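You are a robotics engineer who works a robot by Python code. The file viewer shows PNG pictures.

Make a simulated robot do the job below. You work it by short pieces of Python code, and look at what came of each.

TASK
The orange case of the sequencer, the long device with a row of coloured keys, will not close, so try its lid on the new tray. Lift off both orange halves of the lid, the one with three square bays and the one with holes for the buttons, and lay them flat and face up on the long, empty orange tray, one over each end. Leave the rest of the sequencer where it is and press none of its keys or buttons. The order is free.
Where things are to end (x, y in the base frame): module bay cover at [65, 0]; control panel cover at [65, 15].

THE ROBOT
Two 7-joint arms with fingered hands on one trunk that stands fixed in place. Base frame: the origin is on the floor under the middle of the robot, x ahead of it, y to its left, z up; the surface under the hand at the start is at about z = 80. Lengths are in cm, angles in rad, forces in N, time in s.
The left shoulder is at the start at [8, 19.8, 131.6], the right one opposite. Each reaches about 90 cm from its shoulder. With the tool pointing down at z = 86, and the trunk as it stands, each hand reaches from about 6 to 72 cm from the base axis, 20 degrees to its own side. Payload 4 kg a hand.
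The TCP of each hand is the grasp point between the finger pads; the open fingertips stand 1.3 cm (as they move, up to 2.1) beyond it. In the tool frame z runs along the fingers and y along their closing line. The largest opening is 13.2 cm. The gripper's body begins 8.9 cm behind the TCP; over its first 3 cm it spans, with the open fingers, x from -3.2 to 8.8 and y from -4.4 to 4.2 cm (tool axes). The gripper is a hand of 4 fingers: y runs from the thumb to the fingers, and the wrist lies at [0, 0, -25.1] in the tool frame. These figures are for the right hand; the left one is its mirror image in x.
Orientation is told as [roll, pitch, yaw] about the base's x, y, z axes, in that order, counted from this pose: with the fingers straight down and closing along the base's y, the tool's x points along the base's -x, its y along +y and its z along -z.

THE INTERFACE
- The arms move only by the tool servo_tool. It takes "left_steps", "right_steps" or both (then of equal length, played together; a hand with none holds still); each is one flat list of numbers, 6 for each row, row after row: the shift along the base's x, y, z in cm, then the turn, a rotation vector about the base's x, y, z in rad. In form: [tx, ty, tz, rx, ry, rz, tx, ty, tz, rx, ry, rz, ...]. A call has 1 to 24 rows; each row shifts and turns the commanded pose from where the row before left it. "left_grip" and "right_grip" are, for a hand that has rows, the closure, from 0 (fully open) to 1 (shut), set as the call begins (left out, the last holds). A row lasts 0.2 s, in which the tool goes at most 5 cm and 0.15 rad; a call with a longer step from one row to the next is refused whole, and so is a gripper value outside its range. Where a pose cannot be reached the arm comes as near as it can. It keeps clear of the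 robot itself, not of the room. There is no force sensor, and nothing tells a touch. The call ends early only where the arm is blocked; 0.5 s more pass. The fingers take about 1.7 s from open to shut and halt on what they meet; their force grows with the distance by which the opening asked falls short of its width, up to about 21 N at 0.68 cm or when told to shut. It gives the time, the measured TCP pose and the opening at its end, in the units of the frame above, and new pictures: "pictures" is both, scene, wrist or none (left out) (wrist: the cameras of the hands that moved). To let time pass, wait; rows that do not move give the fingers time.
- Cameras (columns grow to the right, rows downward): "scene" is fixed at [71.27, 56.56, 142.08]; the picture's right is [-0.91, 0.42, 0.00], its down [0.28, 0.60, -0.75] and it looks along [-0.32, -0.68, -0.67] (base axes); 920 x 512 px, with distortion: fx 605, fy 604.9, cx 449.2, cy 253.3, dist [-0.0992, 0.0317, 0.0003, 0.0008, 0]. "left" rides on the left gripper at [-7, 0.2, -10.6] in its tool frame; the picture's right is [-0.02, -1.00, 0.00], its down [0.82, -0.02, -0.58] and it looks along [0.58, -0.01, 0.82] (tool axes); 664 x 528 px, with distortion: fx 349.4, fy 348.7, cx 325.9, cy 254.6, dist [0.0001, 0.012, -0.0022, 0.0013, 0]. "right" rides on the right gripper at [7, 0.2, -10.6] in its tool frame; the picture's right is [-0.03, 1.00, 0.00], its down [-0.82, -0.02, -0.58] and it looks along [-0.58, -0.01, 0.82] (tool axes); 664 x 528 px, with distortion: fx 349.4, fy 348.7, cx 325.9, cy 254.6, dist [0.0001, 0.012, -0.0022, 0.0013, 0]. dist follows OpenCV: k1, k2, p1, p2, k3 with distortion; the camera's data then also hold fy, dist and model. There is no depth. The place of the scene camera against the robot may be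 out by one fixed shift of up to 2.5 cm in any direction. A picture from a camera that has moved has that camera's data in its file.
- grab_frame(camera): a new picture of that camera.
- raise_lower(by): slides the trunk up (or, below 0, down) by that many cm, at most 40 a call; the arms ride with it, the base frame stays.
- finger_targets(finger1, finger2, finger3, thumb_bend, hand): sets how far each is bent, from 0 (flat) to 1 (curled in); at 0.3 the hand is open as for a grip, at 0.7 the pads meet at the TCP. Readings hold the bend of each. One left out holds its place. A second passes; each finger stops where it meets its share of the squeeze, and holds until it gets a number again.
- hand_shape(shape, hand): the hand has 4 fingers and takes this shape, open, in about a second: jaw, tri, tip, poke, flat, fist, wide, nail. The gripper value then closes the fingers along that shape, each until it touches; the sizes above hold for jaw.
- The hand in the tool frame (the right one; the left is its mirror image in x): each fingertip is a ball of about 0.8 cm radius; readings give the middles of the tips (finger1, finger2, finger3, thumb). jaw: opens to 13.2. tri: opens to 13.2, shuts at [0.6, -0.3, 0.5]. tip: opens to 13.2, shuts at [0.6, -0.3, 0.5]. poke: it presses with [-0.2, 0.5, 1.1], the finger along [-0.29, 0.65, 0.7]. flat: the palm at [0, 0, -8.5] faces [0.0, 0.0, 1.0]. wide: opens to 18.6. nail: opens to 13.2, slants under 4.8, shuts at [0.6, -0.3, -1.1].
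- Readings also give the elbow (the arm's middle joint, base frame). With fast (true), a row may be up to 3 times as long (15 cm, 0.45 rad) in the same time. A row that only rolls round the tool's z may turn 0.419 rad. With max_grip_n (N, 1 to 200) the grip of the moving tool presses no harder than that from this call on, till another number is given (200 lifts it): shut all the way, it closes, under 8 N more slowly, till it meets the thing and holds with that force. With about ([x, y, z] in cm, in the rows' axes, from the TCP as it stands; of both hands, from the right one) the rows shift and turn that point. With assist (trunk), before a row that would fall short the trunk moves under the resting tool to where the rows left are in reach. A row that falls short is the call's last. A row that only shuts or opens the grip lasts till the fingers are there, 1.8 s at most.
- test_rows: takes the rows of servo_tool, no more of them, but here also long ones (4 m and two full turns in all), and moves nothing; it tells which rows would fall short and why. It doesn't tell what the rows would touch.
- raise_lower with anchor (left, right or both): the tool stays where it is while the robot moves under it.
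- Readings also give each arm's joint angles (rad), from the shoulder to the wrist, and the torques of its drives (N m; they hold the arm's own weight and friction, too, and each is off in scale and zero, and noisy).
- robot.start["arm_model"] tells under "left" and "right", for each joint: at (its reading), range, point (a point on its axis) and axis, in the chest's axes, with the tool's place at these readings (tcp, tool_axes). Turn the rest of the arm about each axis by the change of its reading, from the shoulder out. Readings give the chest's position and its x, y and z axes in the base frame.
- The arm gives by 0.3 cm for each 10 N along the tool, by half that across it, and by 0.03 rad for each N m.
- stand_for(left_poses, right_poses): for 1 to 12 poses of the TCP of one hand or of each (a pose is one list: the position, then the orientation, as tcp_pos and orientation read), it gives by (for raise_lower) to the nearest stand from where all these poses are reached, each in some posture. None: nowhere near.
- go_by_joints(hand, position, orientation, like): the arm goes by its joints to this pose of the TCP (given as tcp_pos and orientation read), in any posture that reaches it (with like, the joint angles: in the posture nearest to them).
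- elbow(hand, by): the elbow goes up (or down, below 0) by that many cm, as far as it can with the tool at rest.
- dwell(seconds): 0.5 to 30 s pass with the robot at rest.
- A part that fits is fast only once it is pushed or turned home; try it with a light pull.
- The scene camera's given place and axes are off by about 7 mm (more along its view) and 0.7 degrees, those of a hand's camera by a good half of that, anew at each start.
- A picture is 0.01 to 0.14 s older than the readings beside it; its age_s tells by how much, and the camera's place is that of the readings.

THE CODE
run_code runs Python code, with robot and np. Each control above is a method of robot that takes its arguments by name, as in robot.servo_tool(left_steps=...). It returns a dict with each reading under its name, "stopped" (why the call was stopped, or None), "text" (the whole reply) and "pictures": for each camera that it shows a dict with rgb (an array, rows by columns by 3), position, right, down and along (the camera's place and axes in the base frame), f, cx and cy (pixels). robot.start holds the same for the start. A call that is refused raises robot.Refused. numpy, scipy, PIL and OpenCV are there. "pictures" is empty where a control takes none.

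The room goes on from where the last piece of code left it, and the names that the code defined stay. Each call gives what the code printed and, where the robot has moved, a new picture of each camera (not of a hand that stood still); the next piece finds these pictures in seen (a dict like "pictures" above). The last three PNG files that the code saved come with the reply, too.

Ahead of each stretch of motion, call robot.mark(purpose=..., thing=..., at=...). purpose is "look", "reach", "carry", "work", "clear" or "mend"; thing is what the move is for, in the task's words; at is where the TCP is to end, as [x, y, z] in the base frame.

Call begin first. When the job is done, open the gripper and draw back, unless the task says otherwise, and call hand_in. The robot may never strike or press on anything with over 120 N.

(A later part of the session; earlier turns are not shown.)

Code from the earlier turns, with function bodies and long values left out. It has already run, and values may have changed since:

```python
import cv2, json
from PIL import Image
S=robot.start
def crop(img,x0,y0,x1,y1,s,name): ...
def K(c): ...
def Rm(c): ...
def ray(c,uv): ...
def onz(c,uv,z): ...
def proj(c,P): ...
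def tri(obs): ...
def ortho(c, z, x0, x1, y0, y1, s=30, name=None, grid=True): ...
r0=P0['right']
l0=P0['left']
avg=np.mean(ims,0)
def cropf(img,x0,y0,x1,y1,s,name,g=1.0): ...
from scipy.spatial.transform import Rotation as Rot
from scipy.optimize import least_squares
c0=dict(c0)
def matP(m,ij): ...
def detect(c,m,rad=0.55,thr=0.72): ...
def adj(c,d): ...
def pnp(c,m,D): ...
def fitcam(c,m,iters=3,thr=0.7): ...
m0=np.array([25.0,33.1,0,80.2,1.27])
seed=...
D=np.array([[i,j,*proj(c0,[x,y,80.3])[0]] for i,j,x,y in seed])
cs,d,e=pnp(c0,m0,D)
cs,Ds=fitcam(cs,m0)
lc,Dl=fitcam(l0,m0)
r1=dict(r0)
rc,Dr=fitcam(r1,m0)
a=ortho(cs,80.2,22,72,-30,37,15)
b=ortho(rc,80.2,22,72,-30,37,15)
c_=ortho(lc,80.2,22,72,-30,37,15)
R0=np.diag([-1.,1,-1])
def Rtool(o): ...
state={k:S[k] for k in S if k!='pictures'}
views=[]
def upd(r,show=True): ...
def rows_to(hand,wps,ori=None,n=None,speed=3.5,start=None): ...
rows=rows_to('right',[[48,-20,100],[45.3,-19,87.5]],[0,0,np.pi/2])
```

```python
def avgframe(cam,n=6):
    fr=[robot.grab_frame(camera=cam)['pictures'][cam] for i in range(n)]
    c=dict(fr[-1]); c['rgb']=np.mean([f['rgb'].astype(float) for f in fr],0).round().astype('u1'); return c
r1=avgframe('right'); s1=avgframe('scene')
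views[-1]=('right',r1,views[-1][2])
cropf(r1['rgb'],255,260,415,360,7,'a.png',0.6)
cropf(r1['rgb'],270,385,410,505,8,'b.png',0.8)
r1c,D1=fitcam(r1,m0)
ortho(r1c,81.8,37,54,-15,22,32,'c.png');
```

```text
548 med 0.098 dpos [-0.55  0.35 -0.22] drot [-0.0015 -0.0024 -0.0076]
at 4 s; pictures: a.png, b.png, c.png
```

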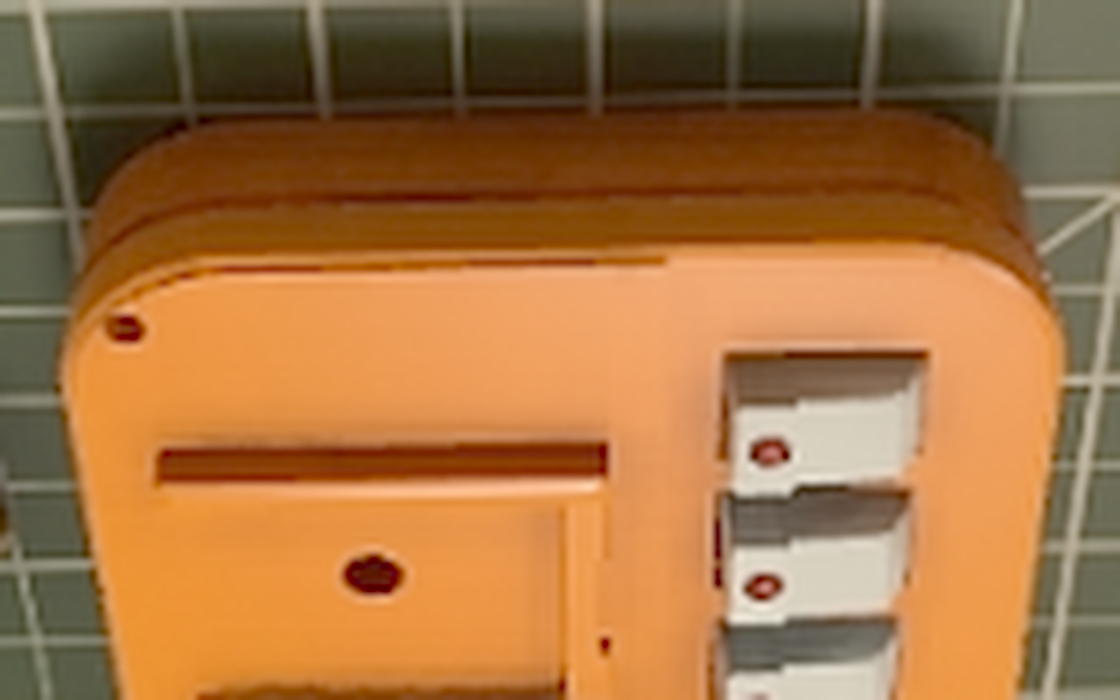

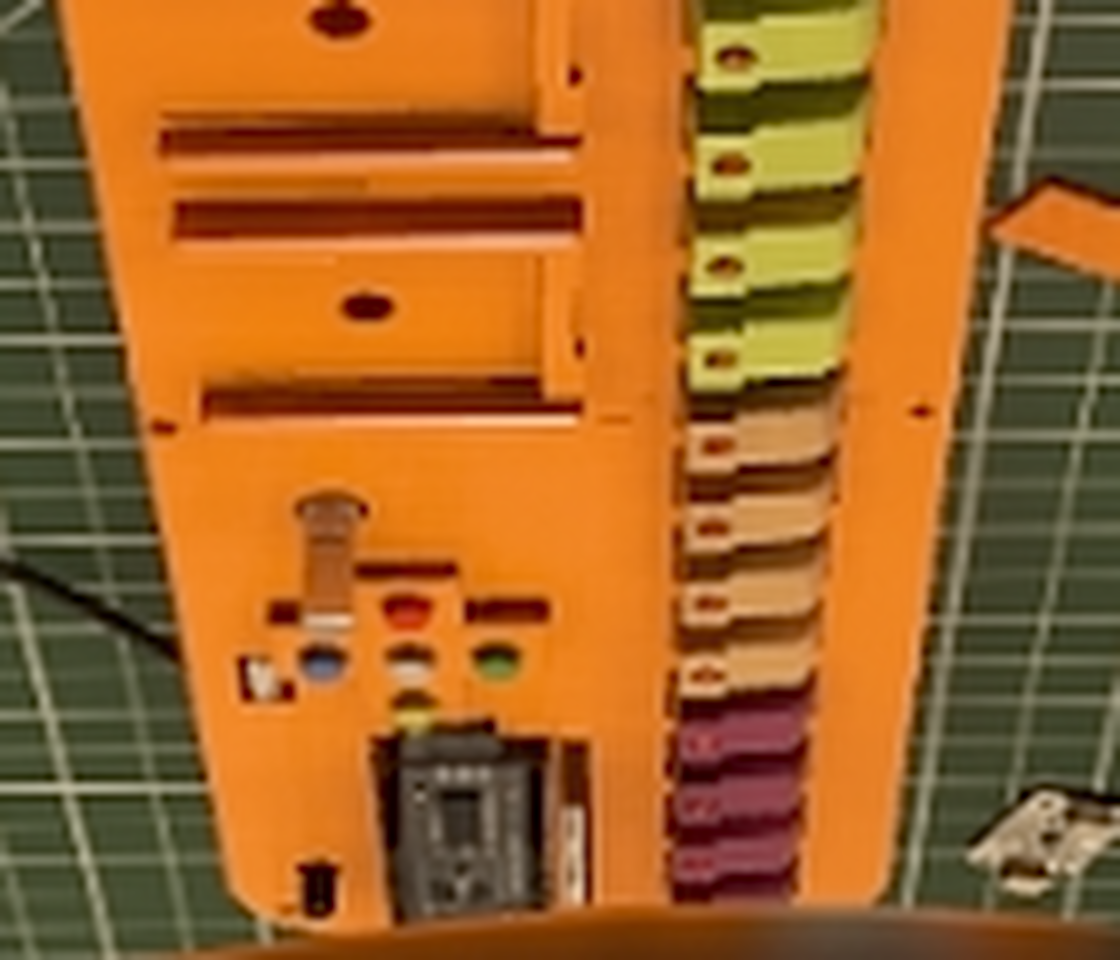

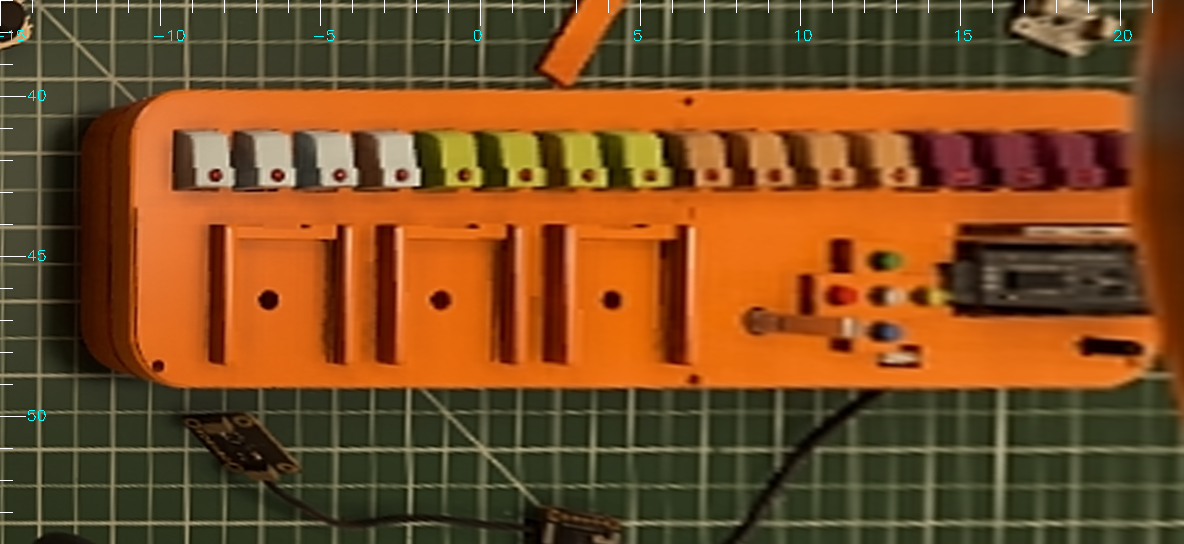

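```python
def shifted(c,d):
    c=dict(c); c['position']=np.array(c['position'])+np.array(d); return c
r1c,D1=fitcam(shifted(r1c,[1.27,0,0]),m0); print(r1c['position']-r1['position'])
a=ortho(r1c,80.2,28,60,-28,15,22);b=ortho(cs,80.2,28,60,-28,15,22)
Image.fromarray(np.vstack([a,b])).save('a.png')
def blob(c,uv,r=3):
    g=c['rgb'][...,0].astype(float); u,v=int(round(uv[0])),int(round(uv[1]))
    p=g[v-r:v+r+1,u-r:u+r+1]; w=np.clip(np.percentile(p,60)-p-8,0,None)
    V,U=np.mgrid[v-r:v+r+1,u-r:u+r+1]; return np.array([(w*U).sum(),(w*V).sum()])/w.sum()
def z2(x0,y0,s,p): return np.array([x0+(p[0]+.5)/s-.5,y0+(p[1]+.5)/s-.5])
pairs={'corner-y':(z2(380,225,8,(121,173)),z2(255,260,7,(125,328))),
'bay1':(z2(380,225,8,(276,246)),z2(255,260,7,(374,574))),
'bay2':(z2(380,225,8,(386,412)),z2(270,385,8,(339,20))),
'bay3':(z2(380,225,8,(503,593)),z2(270,385,8,(367,306))),
'mid+x':(z2(380,225,8,(434,727)),z2(270,385,8,(164,428))),
'mid-x':(z2(380,225,8,(868,582)),z2(270,385,8,(921,411))),
'corner+y':(z2(430,310,9,(477,696)),z2(270,385,8,(290,908)))}
for k,(a,b) in pairs.items(): print(k,tri([(cs,a),(r1c,b)]))
```

```text
548 med 0.098 dpos [ 0. -0.  0.] drot [-0. -0.  0.]
[ 0.72437053  0.34595891 -0.22155641]
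corner-y (array([ 49.49296502, -10.72476307,  82.47873049]), [array([-0.2,  0. ]), array([0.5, 0.1])])
bay1 (array([47.5535804 , -7.4340181 , 82.47428825]), [array([ 0.1, -0. ]), array([-0.2, -0.1])])
bay2 (array([47.55078709, -2.28376246, 82.49465692]), [array([-0.1,  0. ]), array([0.2, 0. ])])
bay3 (array([47.54836266,  2.84691212, 82.47509479]), [array([-0.1, -0. ]), array([ 0.1, -0. ])])
mid+x (array([49.94054842,  5.27721816, 82.49569619]), [array([ 0.2, -0.1]), array([-0.3, -0.1])])
mid-x (array([41.57713008,  5.31769758, 82.39182021]), [array([-0.1,  0. ]), array([0.1, 0. ])])
corner+y (array([49.42060972, 18.67820218, 82.37519785]), [array([ 0., -0.]), array([-0., -0.])])
at 4 s; pictures: a.png
```

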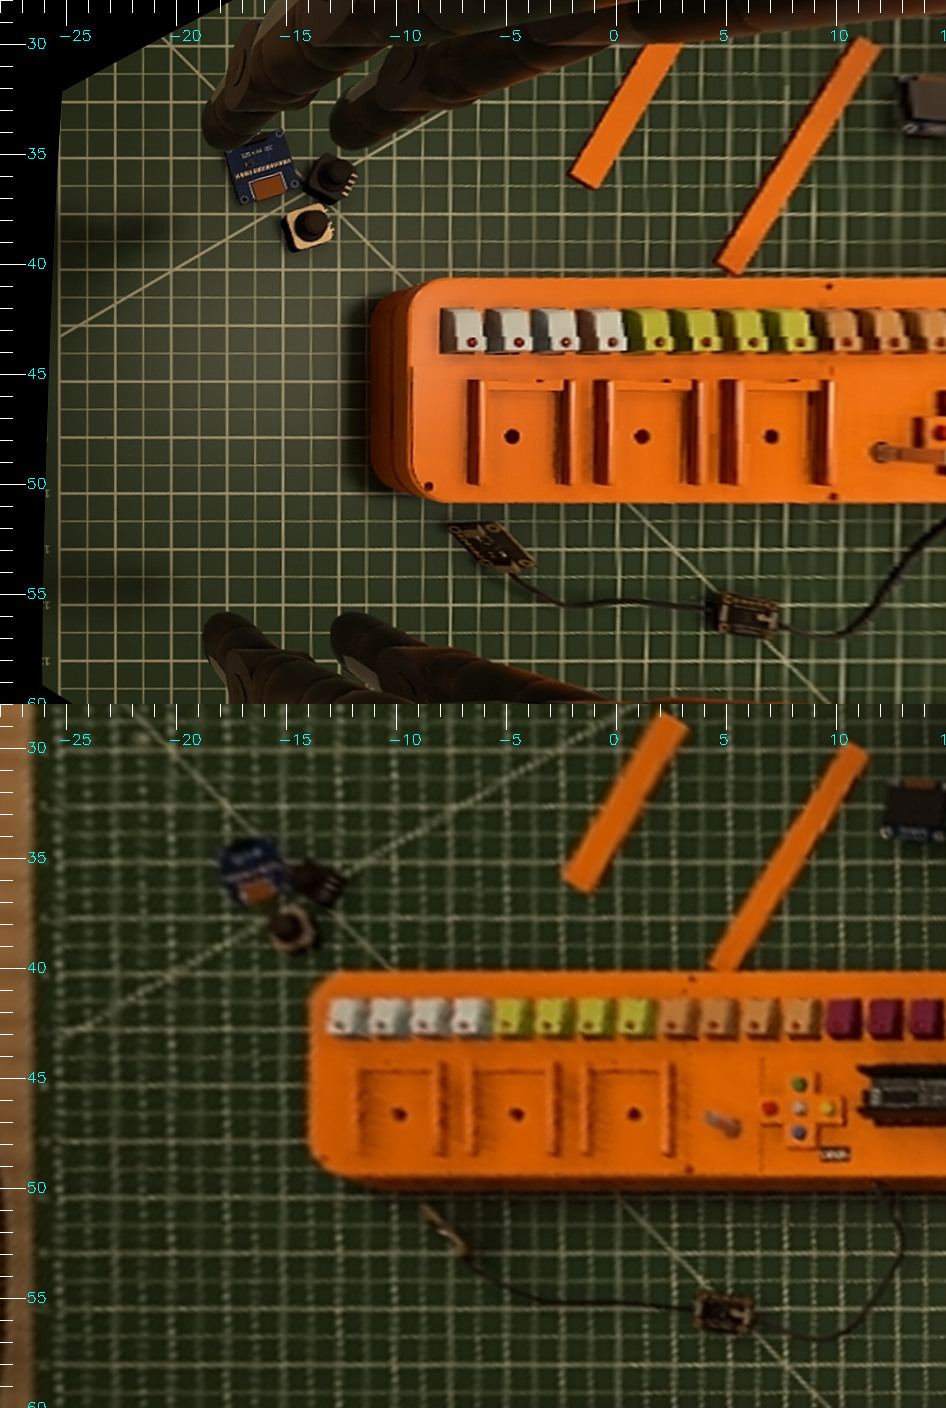

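```python
def plane_view(c,O,U,V,w,h,s,name=None,g=0.7,ticks=None):
    us=np.arange(0,w,1/s);vs=np.arange(0,h,1/s)
    A,B=np.meshgrid(us,vs)
    P=np.array(O)+A.ravel()[:,None]*np.array(U)+B.ravel()[:,None]*np.array(V)
    q=(P-np.array(c['position']))@Rm(c).T
    a=q[:,0]/q[:,2];b=q[:,1]/q[:,2];r2=a*a+b*b;k1,k2,p1,p2,k3=c['dist']
    rad=1+k1*r2+k2*r2*r2+k3*r2**3
    u=(a*rad+2*p1*a*b+p2*(r2+2*a*a))*c['f']+c['cx'];v=(b*rad+p1*(r2+2*b*b)+2*p2*a*b)*c['fy']+c['cy']
    im=cv2.remap(c['rgb'],u.reshape(A.shape).astype('f4'),v.reshape(A.shape).astype('f4'),cv2.INTER_CUBIC)
    im=(255*(im/255.)**g).astype('u1')
    if name: Image.fromarray(im).save(name)
    return im
for u in (290,310,330,350,370):
    col=r1['rgb'][270:304,u-1:u+2].mean(1)
    print(u,col[:,0].round().astype(int).tolist())
print([ (v,onz(r1c,(330,v),80.2).round(2), onz(r1c,(330,v),82.48).round(2)) for v in (275.5,276.5,295,296,297)])
a=ortho(r1c,82.48,39,53,-13,21,35);b=ortho(cs,82.48,39,53,-13,21,35)
Image.fromarray(np.vstack([a,b])).save('a.png')
# tray
tp={'c1':(z2(255,270,4,(291,70)),z2(360,0,4,(117,325))),'c2':(z2(255,270,4,(86,138)),z2(360,0,4,(89,637))),
'm1':(z2(255,270,4,(436,385)),z2(360,0,4,(815,289))),'p':(z2(255,270,4,(359,472)),z2(360,0,4,(836,434))),'p2':(z2(255,270,4,(223,515)),z2(360,0,4,(771,609)))}
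for k,(a,b) in tp.items(): print(k,tri([(cs,a),(rc,b)]))
a=ortho(rc,81.6,58,72,-11,25,33);b=ortho(cs,81.6,58,72,-11,25,33)
Image.fromarray(np.vstack([a,b])).save('b.png')
```

```text
290 [18, 16, 16, 15, 17, 33, 22, 37, 51, 52, 57, 57, 60, 65, 68, 71, 73, 73, 66, 70, 84, 85, 85, 89, 94, 97, 137, 182, 114, 217, 229, 228, 230, 230]
310 [18, 18, 16, 16, 26, 28, 25, 43, 51, 52, 56, 57, 61, 66, 68, 68, 71, 57, 49, 75, 81, 83, 87, 87, 92, 105, 162, 150, 144, 231, 229, 229, 229, 229]
330 [18, 16, 16, 16, 34, 24, 31, 42, 47, 48, 53, 58, 62, 65, 68, 67, 67, 58, 60, 80, 81, 84, 87, 87, 92, 112, 166, 114, 200, 232, 231, 232, 233, 233]
350 [17, 15, 15, 27, 28, 24, 37, 44, 51, 51, 58, 63, 66, 68, 73, 73, 68, 59, 79, 83, 85, 85, 89, 90, 99, 164, 186, 196, 226, 232, 232, 232, 231, 232]
370 [15, 14, 15, 35, 22, 29, 48, 50, 56, 57, 59, 65, 69, 70, 75, 73, 69, 70, 79, 83, 85, 86, 91, 94, 113, 188, 205, 233, 229, 232, 230, 231, 231, 229]
[(275.5, array([ 45.96, -11.24,  80.2 ]), array([ 45.92, -13.09,  82.48])), (276.5, array([ 45.96, -11.15,  80.2 ]), array([ 45.93, -13.01,  82.48])), (295, array([46.  , -9.51, 80.2 ]), array([ 45.96, -11.58,  82.48])), (296, array([46.  , -9.42, 80.2 ]), array([ 45.96, -11.5 ,  82.48])), (297, array([46.  , -9.33, 80.2 ]), array([ 45.97, -11.42,  82.48]))]
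c1 (array([61.49331449, -7.4728683 , 81.51304162]), [array([-0.3, -0. ]), array([ 0.2, -0.6])])
c2 (array([69.17794349, -7.62973887, 81.17644159]), [array([-0.1, -0. ]), array([ 0.1, -0.2])])
m1 (array([61.42715177,  8.59177019, 81.46760758]), [array([-0.1, -0. ]), array([ 0.1, -0.2])])
p (array([64.7294243 , 10.51431992, 81.07183047]), [array([-0.2, -0. ]), array([ 0.2, -0.3])])
p2 (array([69.08273915, 10.37227609, 81.17471577]), [array([ 0., -0.]), array([0., 0.])])
at 4 s; pictures: a.png, b.png
```

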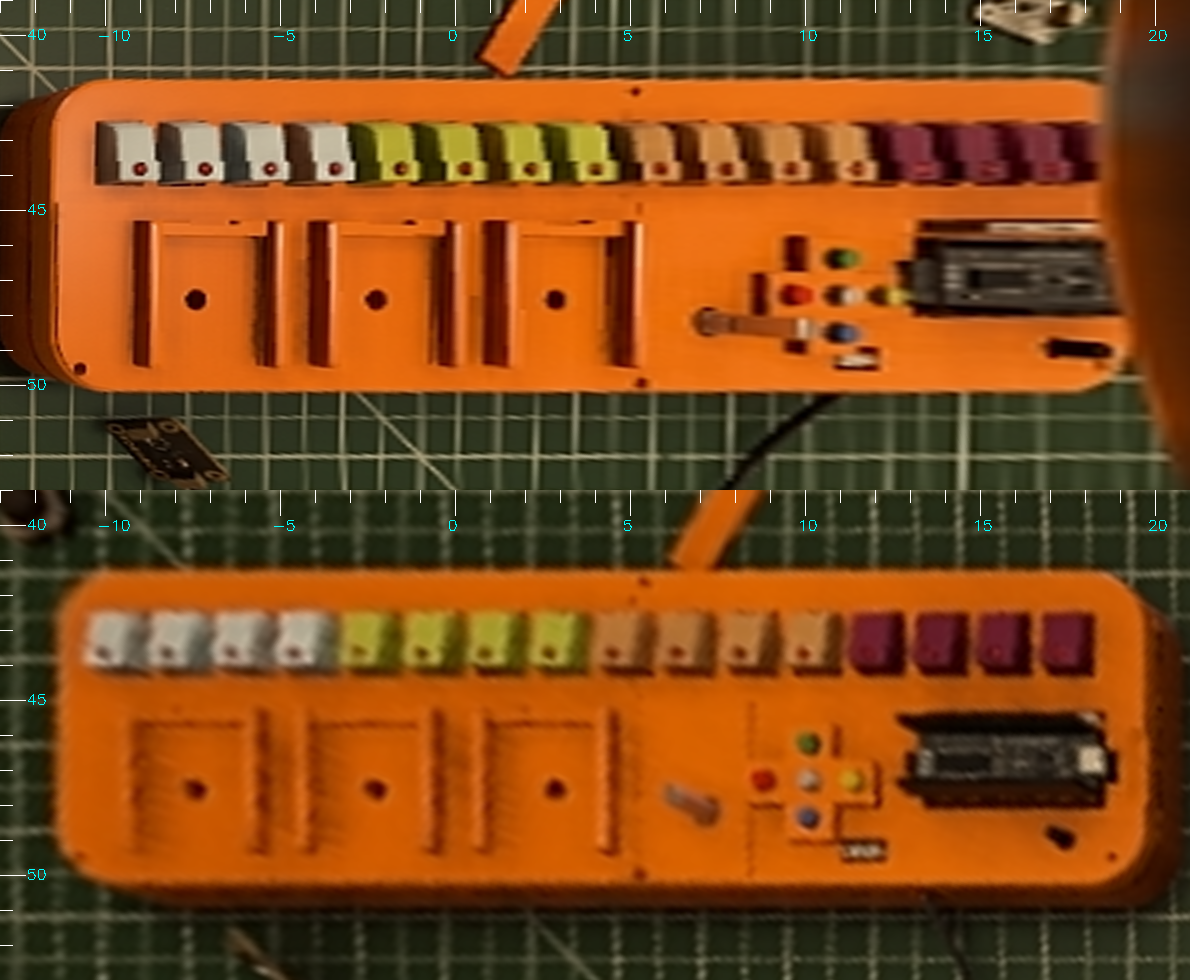

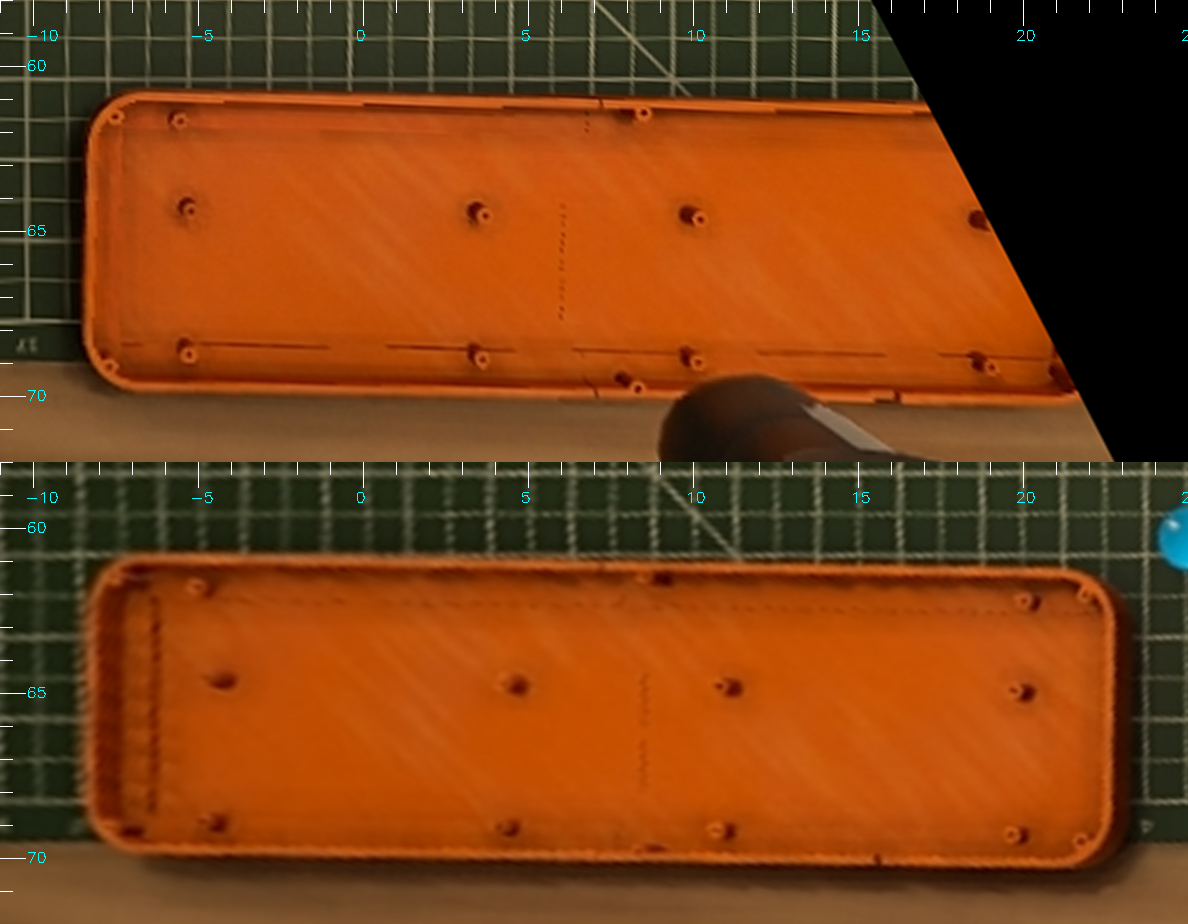

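```python
def tips_base(st,h):
    R=Rtool(st[h+'_orientation']); return np.array(st[h+'_tcp_pos'])+np.array(st[h+'_fingertips'])@R.T
def sph_outline(c,P,r=0.8,n=60):
    d=P-np.array(c['position']); L=np.linalg.norm(d); d=d/L
    a=np.cross(d,[0.3,0.5,0.1]);a/=np.linalg.norm(a);b=np.cross(d,a)
    t=np.linspace(0,2*np.pi,n); rr=r*np.sqrt(1-r*r/L/L)
    return proj(c,P-d*r*r/L+rr*(np.cos(t)[:,None]*a+np.sin(t)[:,None]*b))
def tipsheet(c,T,name,half=45,s=6,g=0.55,r=0.8,cimg=None):
    out=[]
    for P in T:
        u=proj(c,P)[0]; x0,y0=int(u[0])-half,int(u[1])-half
        im=cv2.copyMakeBorder(c['rgb'] if cimg is None else cimg,100,100,100,100,cv2.BORDER_CONSTANT)[y0+100:y0+100+2*half,x0+100:x0+100+2*half]
        im=cv2.resize(im,None,fx=s,fy=s,interpolation=cv2.INTER_CUBIC); im=(255*(im/255.)**g).astype('u1')
        for q in sph_outline(c,P,r,40): cv2.circle(im,(int((q[0]-x0+.5)*s),int((q[1]-y0+.5)*s)),1,(0,255,255),-1)
        out.append(im)
    Image.fromarray(np.vstack([np.hstack(out[:2]),np.hstack(out[2:])])).save(name)
tipsheet(r0,tips_base(views[0][2],'right'),'a.png')
tipsheet(r1,tips_base(state,'right'),'b.png')
cs1=dict(cs);cs1['rgb']=s1['rgb']
tipsheet(cs1,tips_base(state,'right')+[0.5,0,-0.1],'c.png',half=20,s=12,g=0.8)
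```

```text
at 4 s; pictures: a.png, b.png, c.png
```

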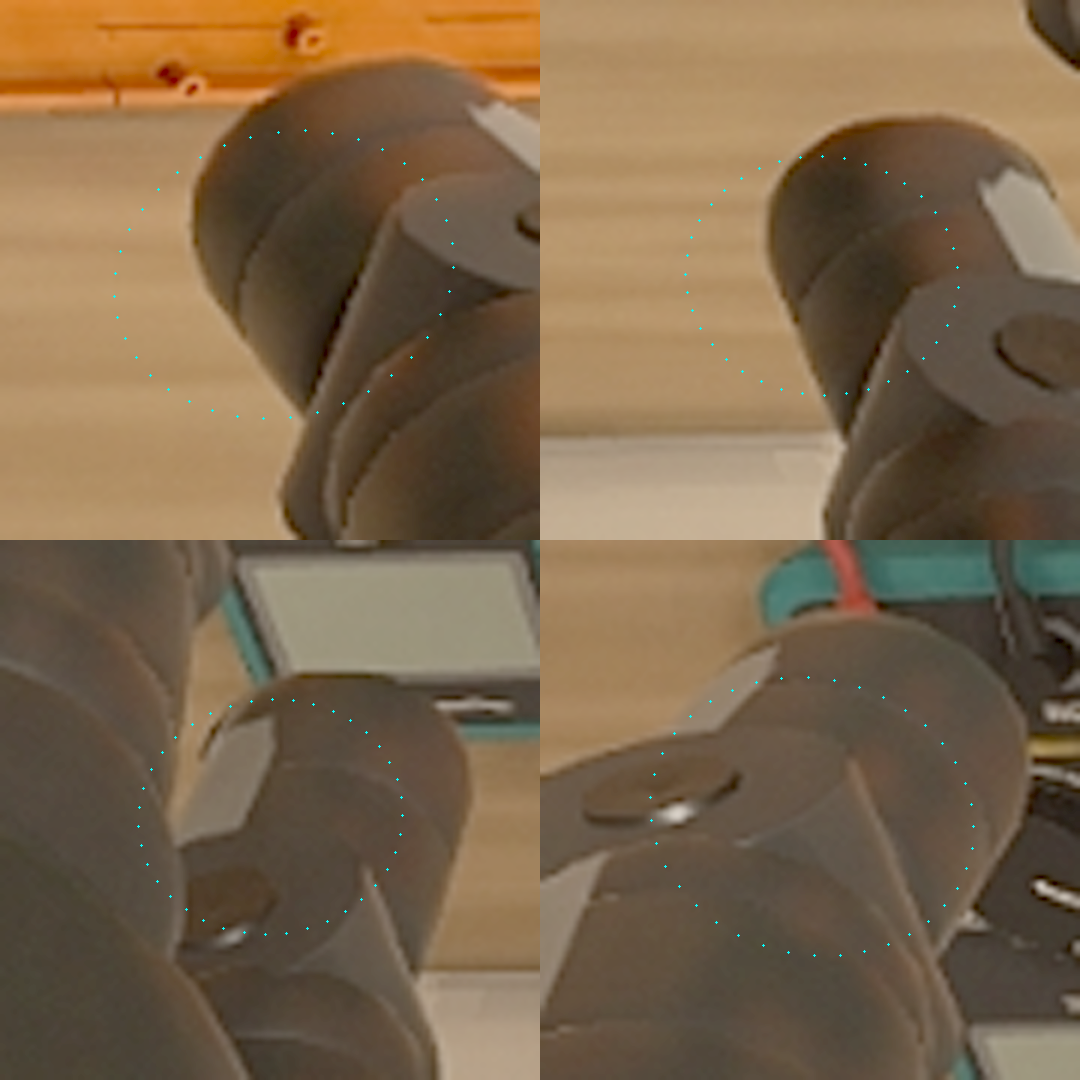

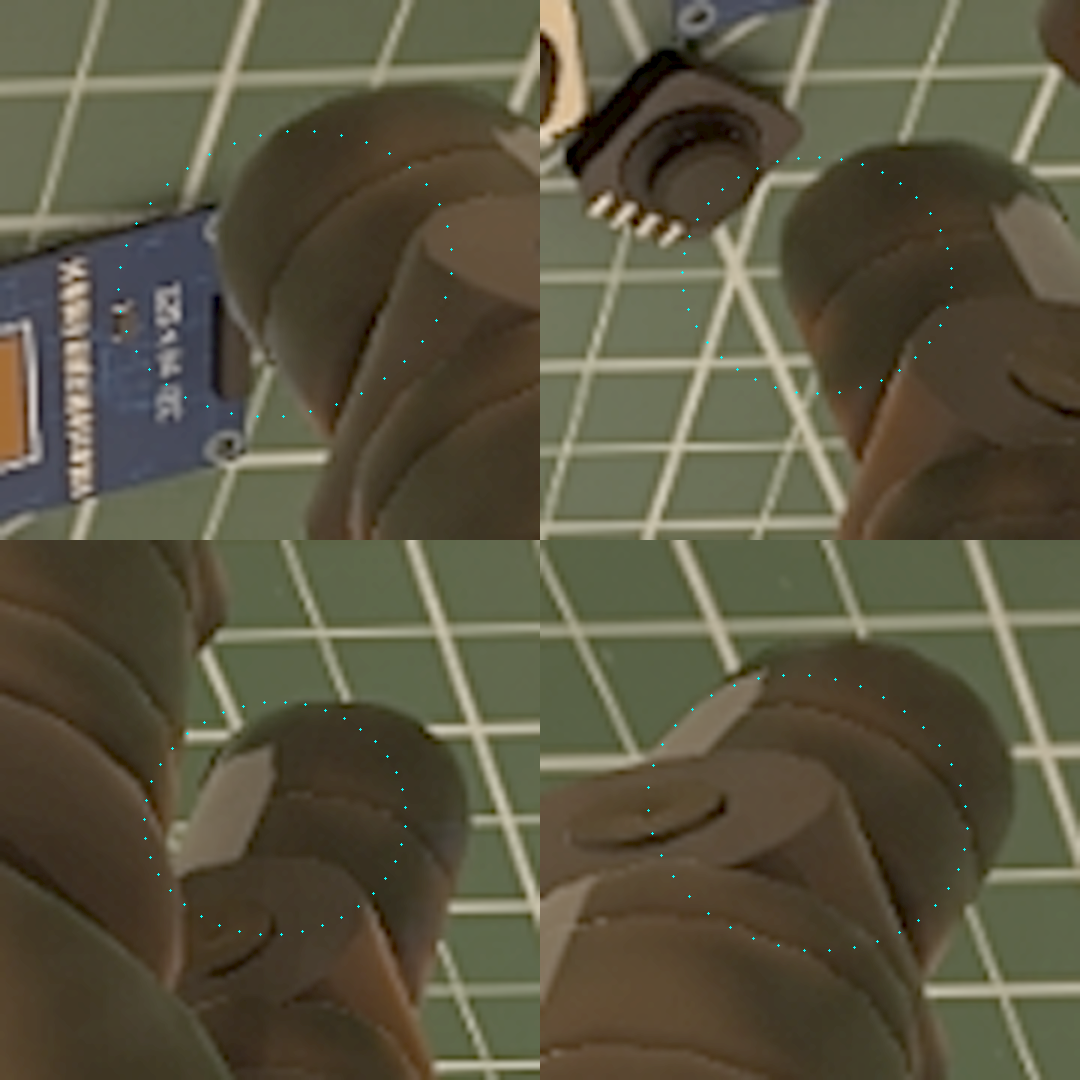

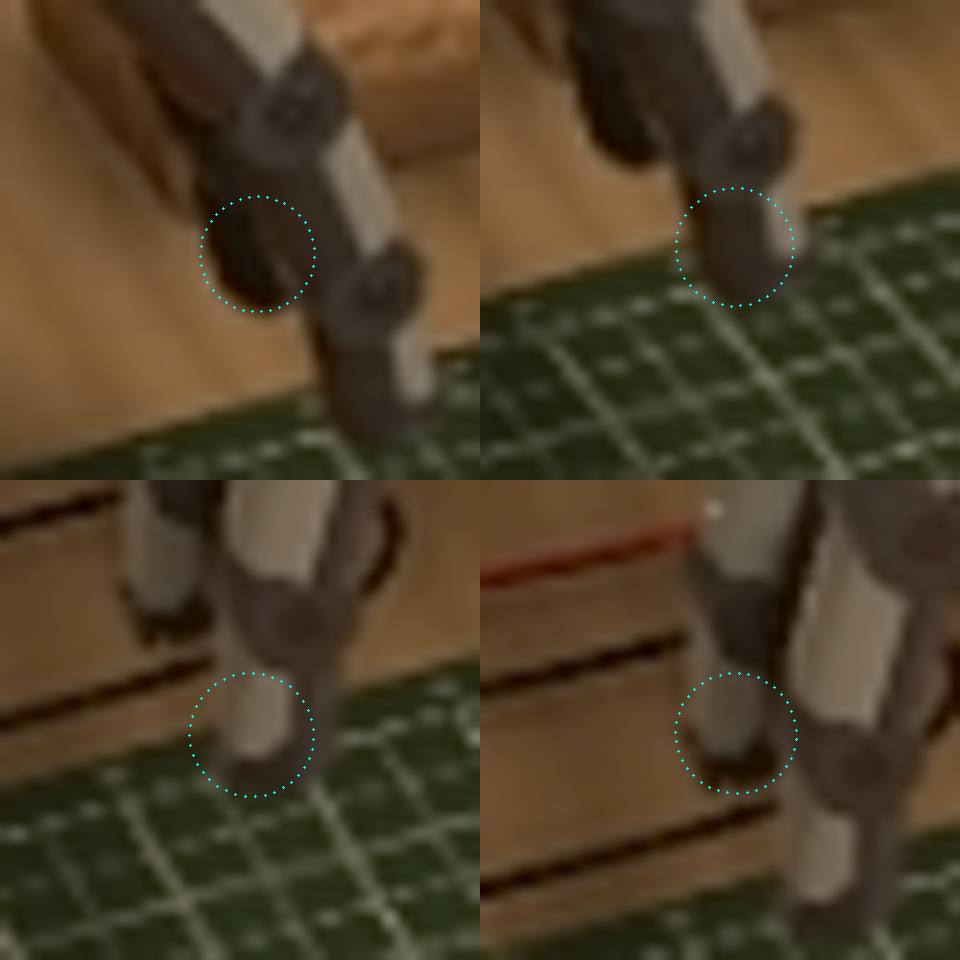

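```python
def cam_in_tool(c,st,h):
    R=Rtool(st[h+'_orientation']); d=dict(c); d['position']=R.T@(np.array(c['position'])-st[h+'_tcp_pos'])
    d['right'],d['down'],d['along']=Rm(c)@R; return d
for h,c,st in views:
    d=cam_in_tool(c,st,h); print(h,d['position'].round(2),Rm(d).round(4).tolist())
T0=tips_base(views[0][2],'right')
pts={0:[(205,280),(192,225),(205,160),(250,105),(310,70),(380,57),(450,62)],
1:[(775,265),(768,225),(785,170),(840,130),(910,117),(980,125),(1035,165)],
2:[(240,700),(320,672),(390,680),(450,720),(472,785),(465,830)],
3:[(790,626),(860,612),(950,635),(1010,690),(1030,760),(1015,820)]}
OUT={}
for k in pts:
    u=proj(r0,T0[k])[0]; x0,y0=int(u[0])-45,int(u[1])-45
    OUT[k]=np.array([z2(x0,y0,6,(p[0]-540*(k%2),p[1]-540*(k//2))) for p in pts[k]])
def refine(c,P,cen):
    g=cv2.GaussianBlur(c['rgb'].astype('f4'),(0,0),0.6).sum(2); out=[]
    from scipy.ndimage import map_coordinates as mc
    for p in P:
        n=(p-cen)/np.linalg.norm(p-cen); t=np.arange(-2,2.01,0.1); v=mc(g,[p[1]+t*n[1],p[0]+t*n[0]],order=3)
        out.append(p+n*t[np.abs(np.gradient(v)).argmax()])
    return np.array(out)
ct=cam_in_tool(r0,views[0][2],'right'); ct['position']=np.array([7,0.2,-10.6])
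NOM=np.array([[1.8,7.4,.5],[-1.8,7.4,.5],[-1.8,-7.4,.5],[1.8,-7.4,.5]])
def fit_mount(ct,OUT,NOM,rfix=None):
    def f(x):
        c=adj(ct,x[:6]); e=[]
        for k in OUT:
            for p in OUT[k]:
                d=ray(c,p); v=NOM[k]-c['position']; e.append((np.linalg.norm(np.cross(d,v))-(x[6] if rfix is None else rfix))/0.02)
        return np.r_[e,x[:3]/0.3,x[3:6]/0.006,(x[6]-0.8)/0.1]
    r=least_squares(f,np.r_[np.zeros(6),0.8]); print(r.x.round(4),np.round(r.fun[:-7]*0.02,2))
    return adj(ct,r.x[:6])
cm=fit_mount(ct,OUT,NOM); print(cm['position'],Rm(cm).round(4))
def tool_from_cam(cw,cm):
    R=Rm(cw).T@Rm(cm); return np.array(cw['position'])-R@cm['position'],Rot.from_matrix(R@R0.T).as_euler('xyz')
for cw,v in((rc,views[0]),(r1c,views[2])):
    p,o=tool_from_cam(cw,cm); print(p.round(2),o.round(4),'diff',(p-v[2]['right_tcp_pos']).round(2),(o-v[2]['right_orientation']).round(4))
p,o=tool_from_cam(r1c,cm)
tipsheet(cs1,p+NOM@Rtool(o).T,'c.png',half=20,s=12,g=0.8)
tipsheet(cm,NOM,'a.png',cimg=r0['rgb'])
```

```text
right [  7.18   0.09 -10.46] [[-0.0244, 0.9997, -0.0006], [-0.8155, -0.0202, -0.5783], [-0.5781, -0.0136, 0.8157]]
left [ -6.94   0.28 -10.59] [[-0.0244, -0.9997, 0.0005], [0.8172, -0.0202, -0.576], [0.5758, -0.0136, 0.8175]]
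right [  7.09   0.17 -10.69] [[-0.0244, 0.9997, 0.0022], [-0.8166, -0.0187, -0.5768], [-0.5766, -0.0158, 0.8169]]
[-0.4622  0.2642  0.1834 -0.0157  0.0078 -0.0057  0.8249] [-0.03 -0.02  0.01  0.03  0.03  0.02  0.03  0.    0.02  0.02 -0.02 -0.06
 -0.02 -0.02 -0.01 -0.04 -0.03  0.02  0.03  0.04  0.    0.02  0.03  0.02
 -0.02 -0.05]
[  6.68977607  -0.26990329 -10.60286373] [[-0.0335  0.9995  0.0026]
 [-0.8243 -0.0261 -0.5655]
 [-0.5651 -0.0211  0.8247]]
[ 62.56 -12.84 107.54] [-0.0013 -0.0113  0.0006] diff [ 0.27  0.19 -0.14] [-0.0023 -0.0123  0.0016]
[ 45.44 -18.81  87.59] [-1.5000e-03 -2.0300e-02  1.5726e+00] diff [ 0.3   0.07 -0.06] [-0.0025 -0.0123  0.0016]
at 4 s; pictures: c.png, a.png
```

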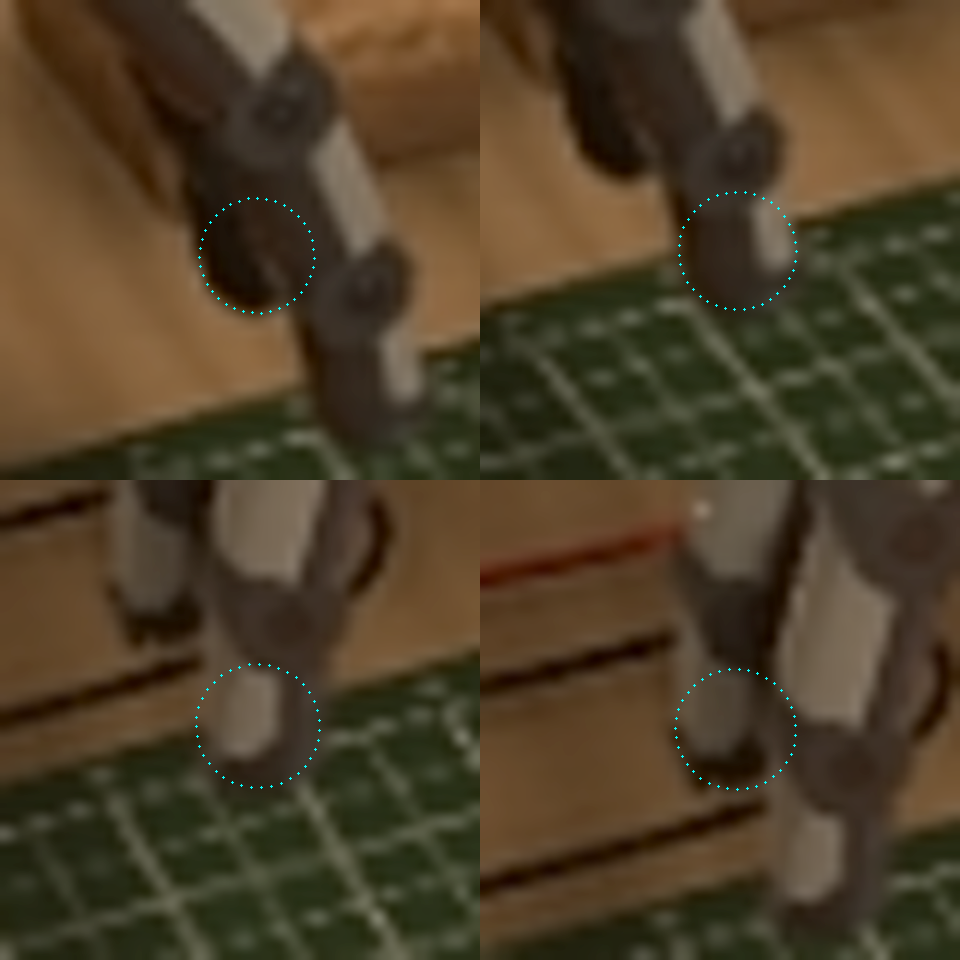

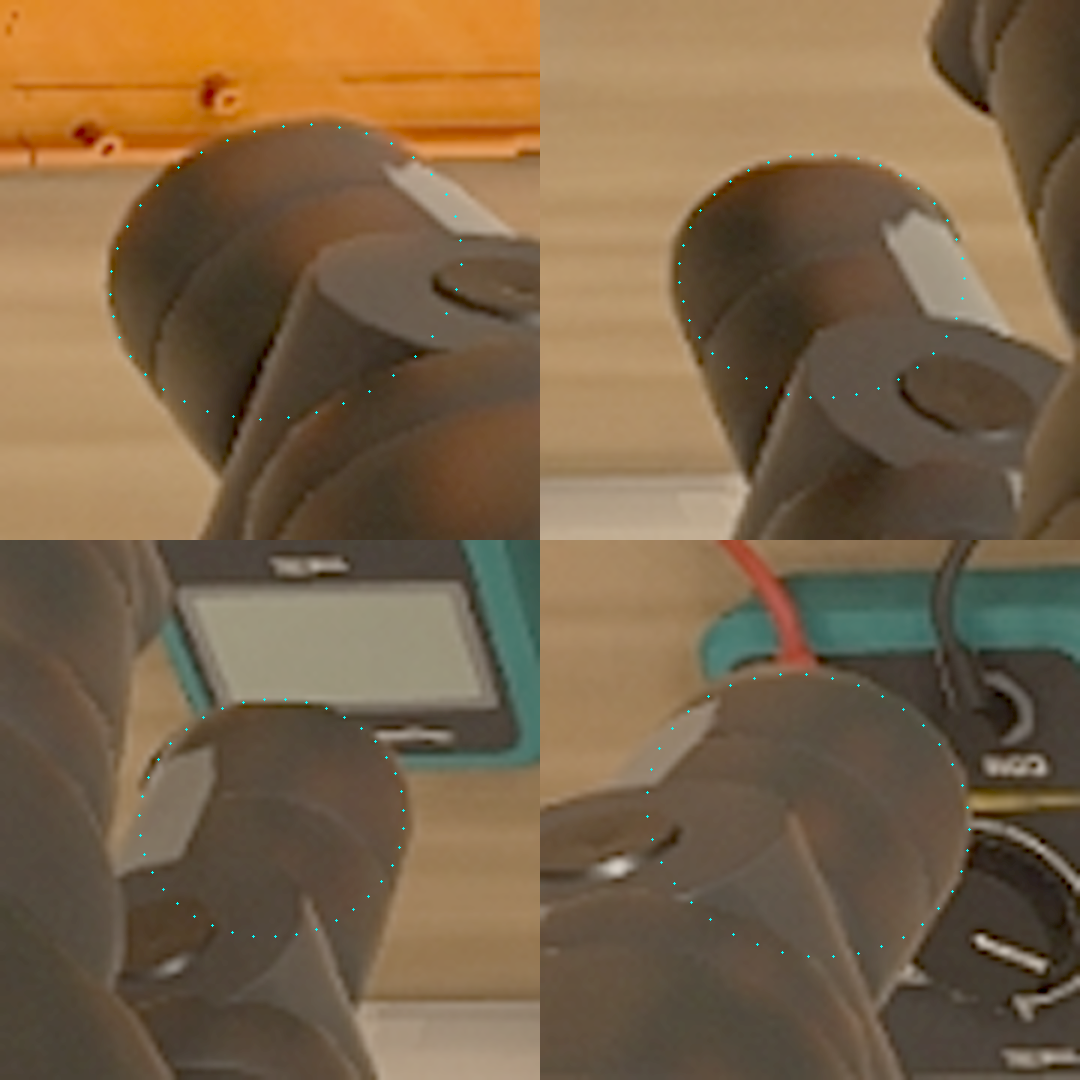

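```python
WV={'right':[(rc,views[0][2],r0),(r1c,views[2][2],r1)],'left':[(lc,views[1][2],l0)]}
CT={'right':ct}; OUTS={'right':OUT}; NOMS={'right':NOM}
def joint(h,show=True):
    def f(x):
        c=adj(CT[h],x[:6]); e=[]
        for k in OUTS[h]:
            for p in OUTS[h][k]:
                d=ray(c,p); v=NOMS[h][k]-c['position']; e.append((np.linalg.norm(np.cross(d,v))-x[6])/0.04)
        Rz=Rot.from_euler('z',x[10])
        for cw,st,cg in WV[h]:
            p,o=tool_from_cam(cw,c)
            pb=Rz.apply(p-[55,5,0])+[55,5,0]-x[7:10]
            e+=list((pb-st[h+'_tcp_pos'])/0.08)
            e+=list((Rz*Rot.from_euler('xyz',o)*Rot.from_euler('xyz',st[h+'_orientation']).inv()).as_rotvec()/0.002)
        return np.r_[e,x[:3]/0.3,x[3:6]/0.006,(x[6]-0.8)/0.03,x[10]/0.01]
    r=least_squares(f,np.r_[np.zeros(6),0.8,0,0,0,0]); x=r.x
    if show: print('mount',x[:7].round(4),'mat-base',x[7:].round(4),'cost',round(r.cost,1))
    return adj(CT[h],x[:6]),x[7:]
CM={};OFF={}
CM['right'],OFF['right']=joint('right')
for cw,st,_ in WV['right']:
    p,o=tool_from_cam(cw,CM['right']); print(p.round(2),o.round(4),'diff',(p-st['right_tcp_pos']).round(2),(o-st['right_orientation']).round(4))
pm,om=tool_from_cam(r1c,CM['right'])
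tgt=np.array([45.74,-3.1,85.3])
st0=np.array(state['right_tcp_pos']); d=tgt-pm
rows=rows_to('right',[st0+d*[1,0.6,0],st0+d],[0,0,np.pi/2])
print(rows.sum(0))
robot.mark(purpose='reach',thing='module bay cover',at=(st0+d).round(1).tolist())
r=upd(robot.servo_tool(right_steps=rows.ravel().tolist(),right_grip=0.2,pictures='both'))
```

```text
mount [-0.427   0.1108  0.1647 -0.0035  0.0098 -0.0053  0.8213] mat-base [ 0.2413  0.1281 -0.1051 -0.0025] cost 12.1
[ 62.57 -12.85 107.53] [0.0009 0.0007 0.0014] diff [ 0.28  0.18 -0.15] [-0.0001 -0.0003  0.0024]
[ 45.45 -18.8   87.59] [ 6.0000e-04 -8.2000e-03  1.5734e+00] diff [ 0.31  0.08 -0.06] [-0.0004 -0.0002  0.0024]
[ 2.91520883e-01  1.57040888e+01 -2.28624705e+00 -7.99989747e-03
 -1.00080936e-03 -2.07672102e-04]
t: 6.5
left_tcp_pos: [32.39, 21.76, 97.26]
left_orientation: [0.0, 0.003, 0.001]
left_width: 13.18
left_shape: jaw
left_bend: [0.3, 0.3, 0.3, 0.3]
left_fingertips: [[-1.78, 7.3, 0.44], [1.8, 7.35, 0.42], [1.83, -7.45, 0.58], [-1.83, -7.36, 0.52]]
left_joint angles: [0.077, -1.178, 1.669, 1.56, 1.258, -2.822, 2.752]
left_joint torques: [-1.37, 2.1, 9.96, 6.1, -0.04, 0.0, 0.15]
left_elbow: [3.41, 19.3, 111.59]
right_tcp_pos: [45.48, -3.57, 85.12]
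right_orientation: [-0.001, 0.008, 1.572]
right_width: 10.64
right_shape: jaw
right_bend: [0.38, 0.38, 0.38, 0.38]
right_fingertips: [[1.79, 6.06, 0.61], [-1.81, 6.11, 0.61], [-1.79, -6.16, 0.55], [1.79, -6.11, 0.58]]
right_joint angles: [-0.412, -0.325, 1.23, 0.871, 2.346, 2.22, -0.379]
right_joint torques: [0.59, 9.32, 12.51, 8.6, -0.18, 0.13, 0.17]
right_elbow: [17.12, -15.84, 107.66]
right joints allow a turn about the tool's z of: [3.665, -2.793]
trunk travel left (down, up): [-72.0, 12.0]
chest position: [0.13, 0.16, 131.06]
chest axes: [[1.0, 0.0, -0.0012], [0.0, 1.0, -0.0004], [0.0012, 0.0004, 1.0]]
at 6 s; pictures: scene, right
```

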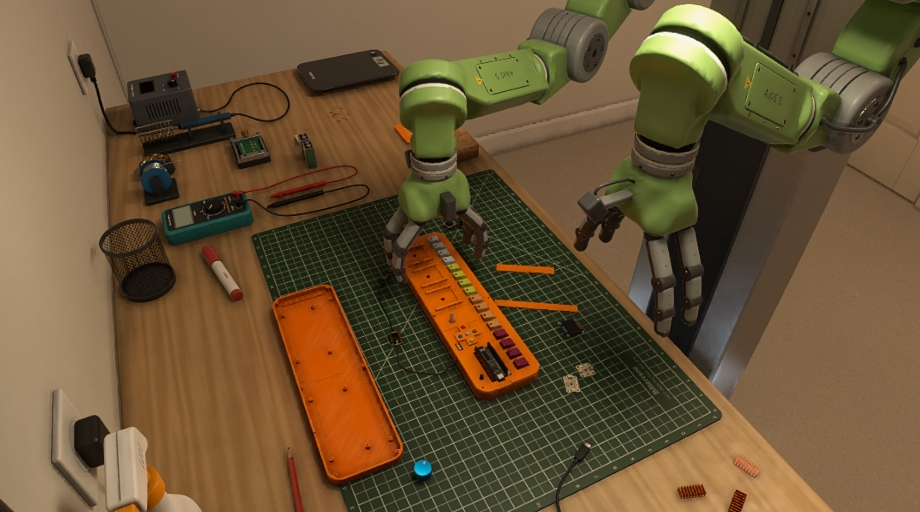

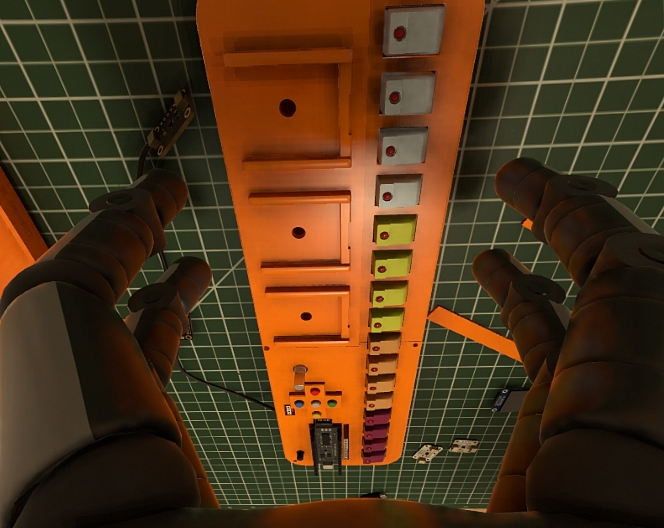

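```python
def cam_guess(h,st):
    off=OFF[h]; Rz=Rot.from_euler('z',-off[3]); c=dict(CM[h])
    R=Rz.as_matrix()@Rtool(st[h+'_orientation']); p=Rz.apply(np.array(st[h+'_tcp_pos'])+off[:3]-[55,5,0])+[55,5,0]
    c['position']=p+R@CM[h]['position']; c['right'],c['down'],c['along']=Rm(CM[h])@R.T; return c
def locate(h,add=True):
    im=avgframe(h,4); g=cam_guess(h,state); g['rgb']=im['rgb']
    cw,D=fitcam(g,m0)
    if add: WV[h].append((cw,dict(state),im))
    p,o=tool_from_cam(cw,CM[h]); print('tcp(mat)',p.round(2),o.round(4),'diff',(p-state[h+'_tcp_pos']).round(2),(o-state[h+'_orientation']).round(4))
    T=p+np.array(state[h+'_fingertips'])@Rtool(o).T; print('tips',T.round(2).tolist())
    return cw,p,o
r2c,p,o=locate('right')
CM['right'],OFF['right']=joint('right')
ortho(r2c,82.48,39,55,-11,12,50,'a.png')
cropf(r2c['rgb'],255,290,440,420,6,'b.png',0.9)
cropf(r2c['rgb'],120,70,240,200,7,'c.png',0.5)
```

```text
344 med 0.117 dpos [0.03 0.03 0.01] drot [ 0.0029 -0.0002 -0.0008]
tcp(mat) [45.78 -3.4  85.05] [-1.2000e-03  5.1000e-03  1.5737e+00] diff [ 0.3   0.17 -0.07] [-0.0002 -0.0029  0.0017]
tips [[39.72, -5.22, 84.44], [39.66, -1.62, 84.42], [51.93, -1.6, 84.5], [51.89, -5.18, 84.49]]
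mount [-0.4292  0.099   0.1644 -0.0026  0.0097 -0.0052  0.8214] mat-base [ 0.2607  0.1467 -0.0933 -0.002 ] cost 13.2
at 6 s; pictures: a.png, b.png, c.png
```

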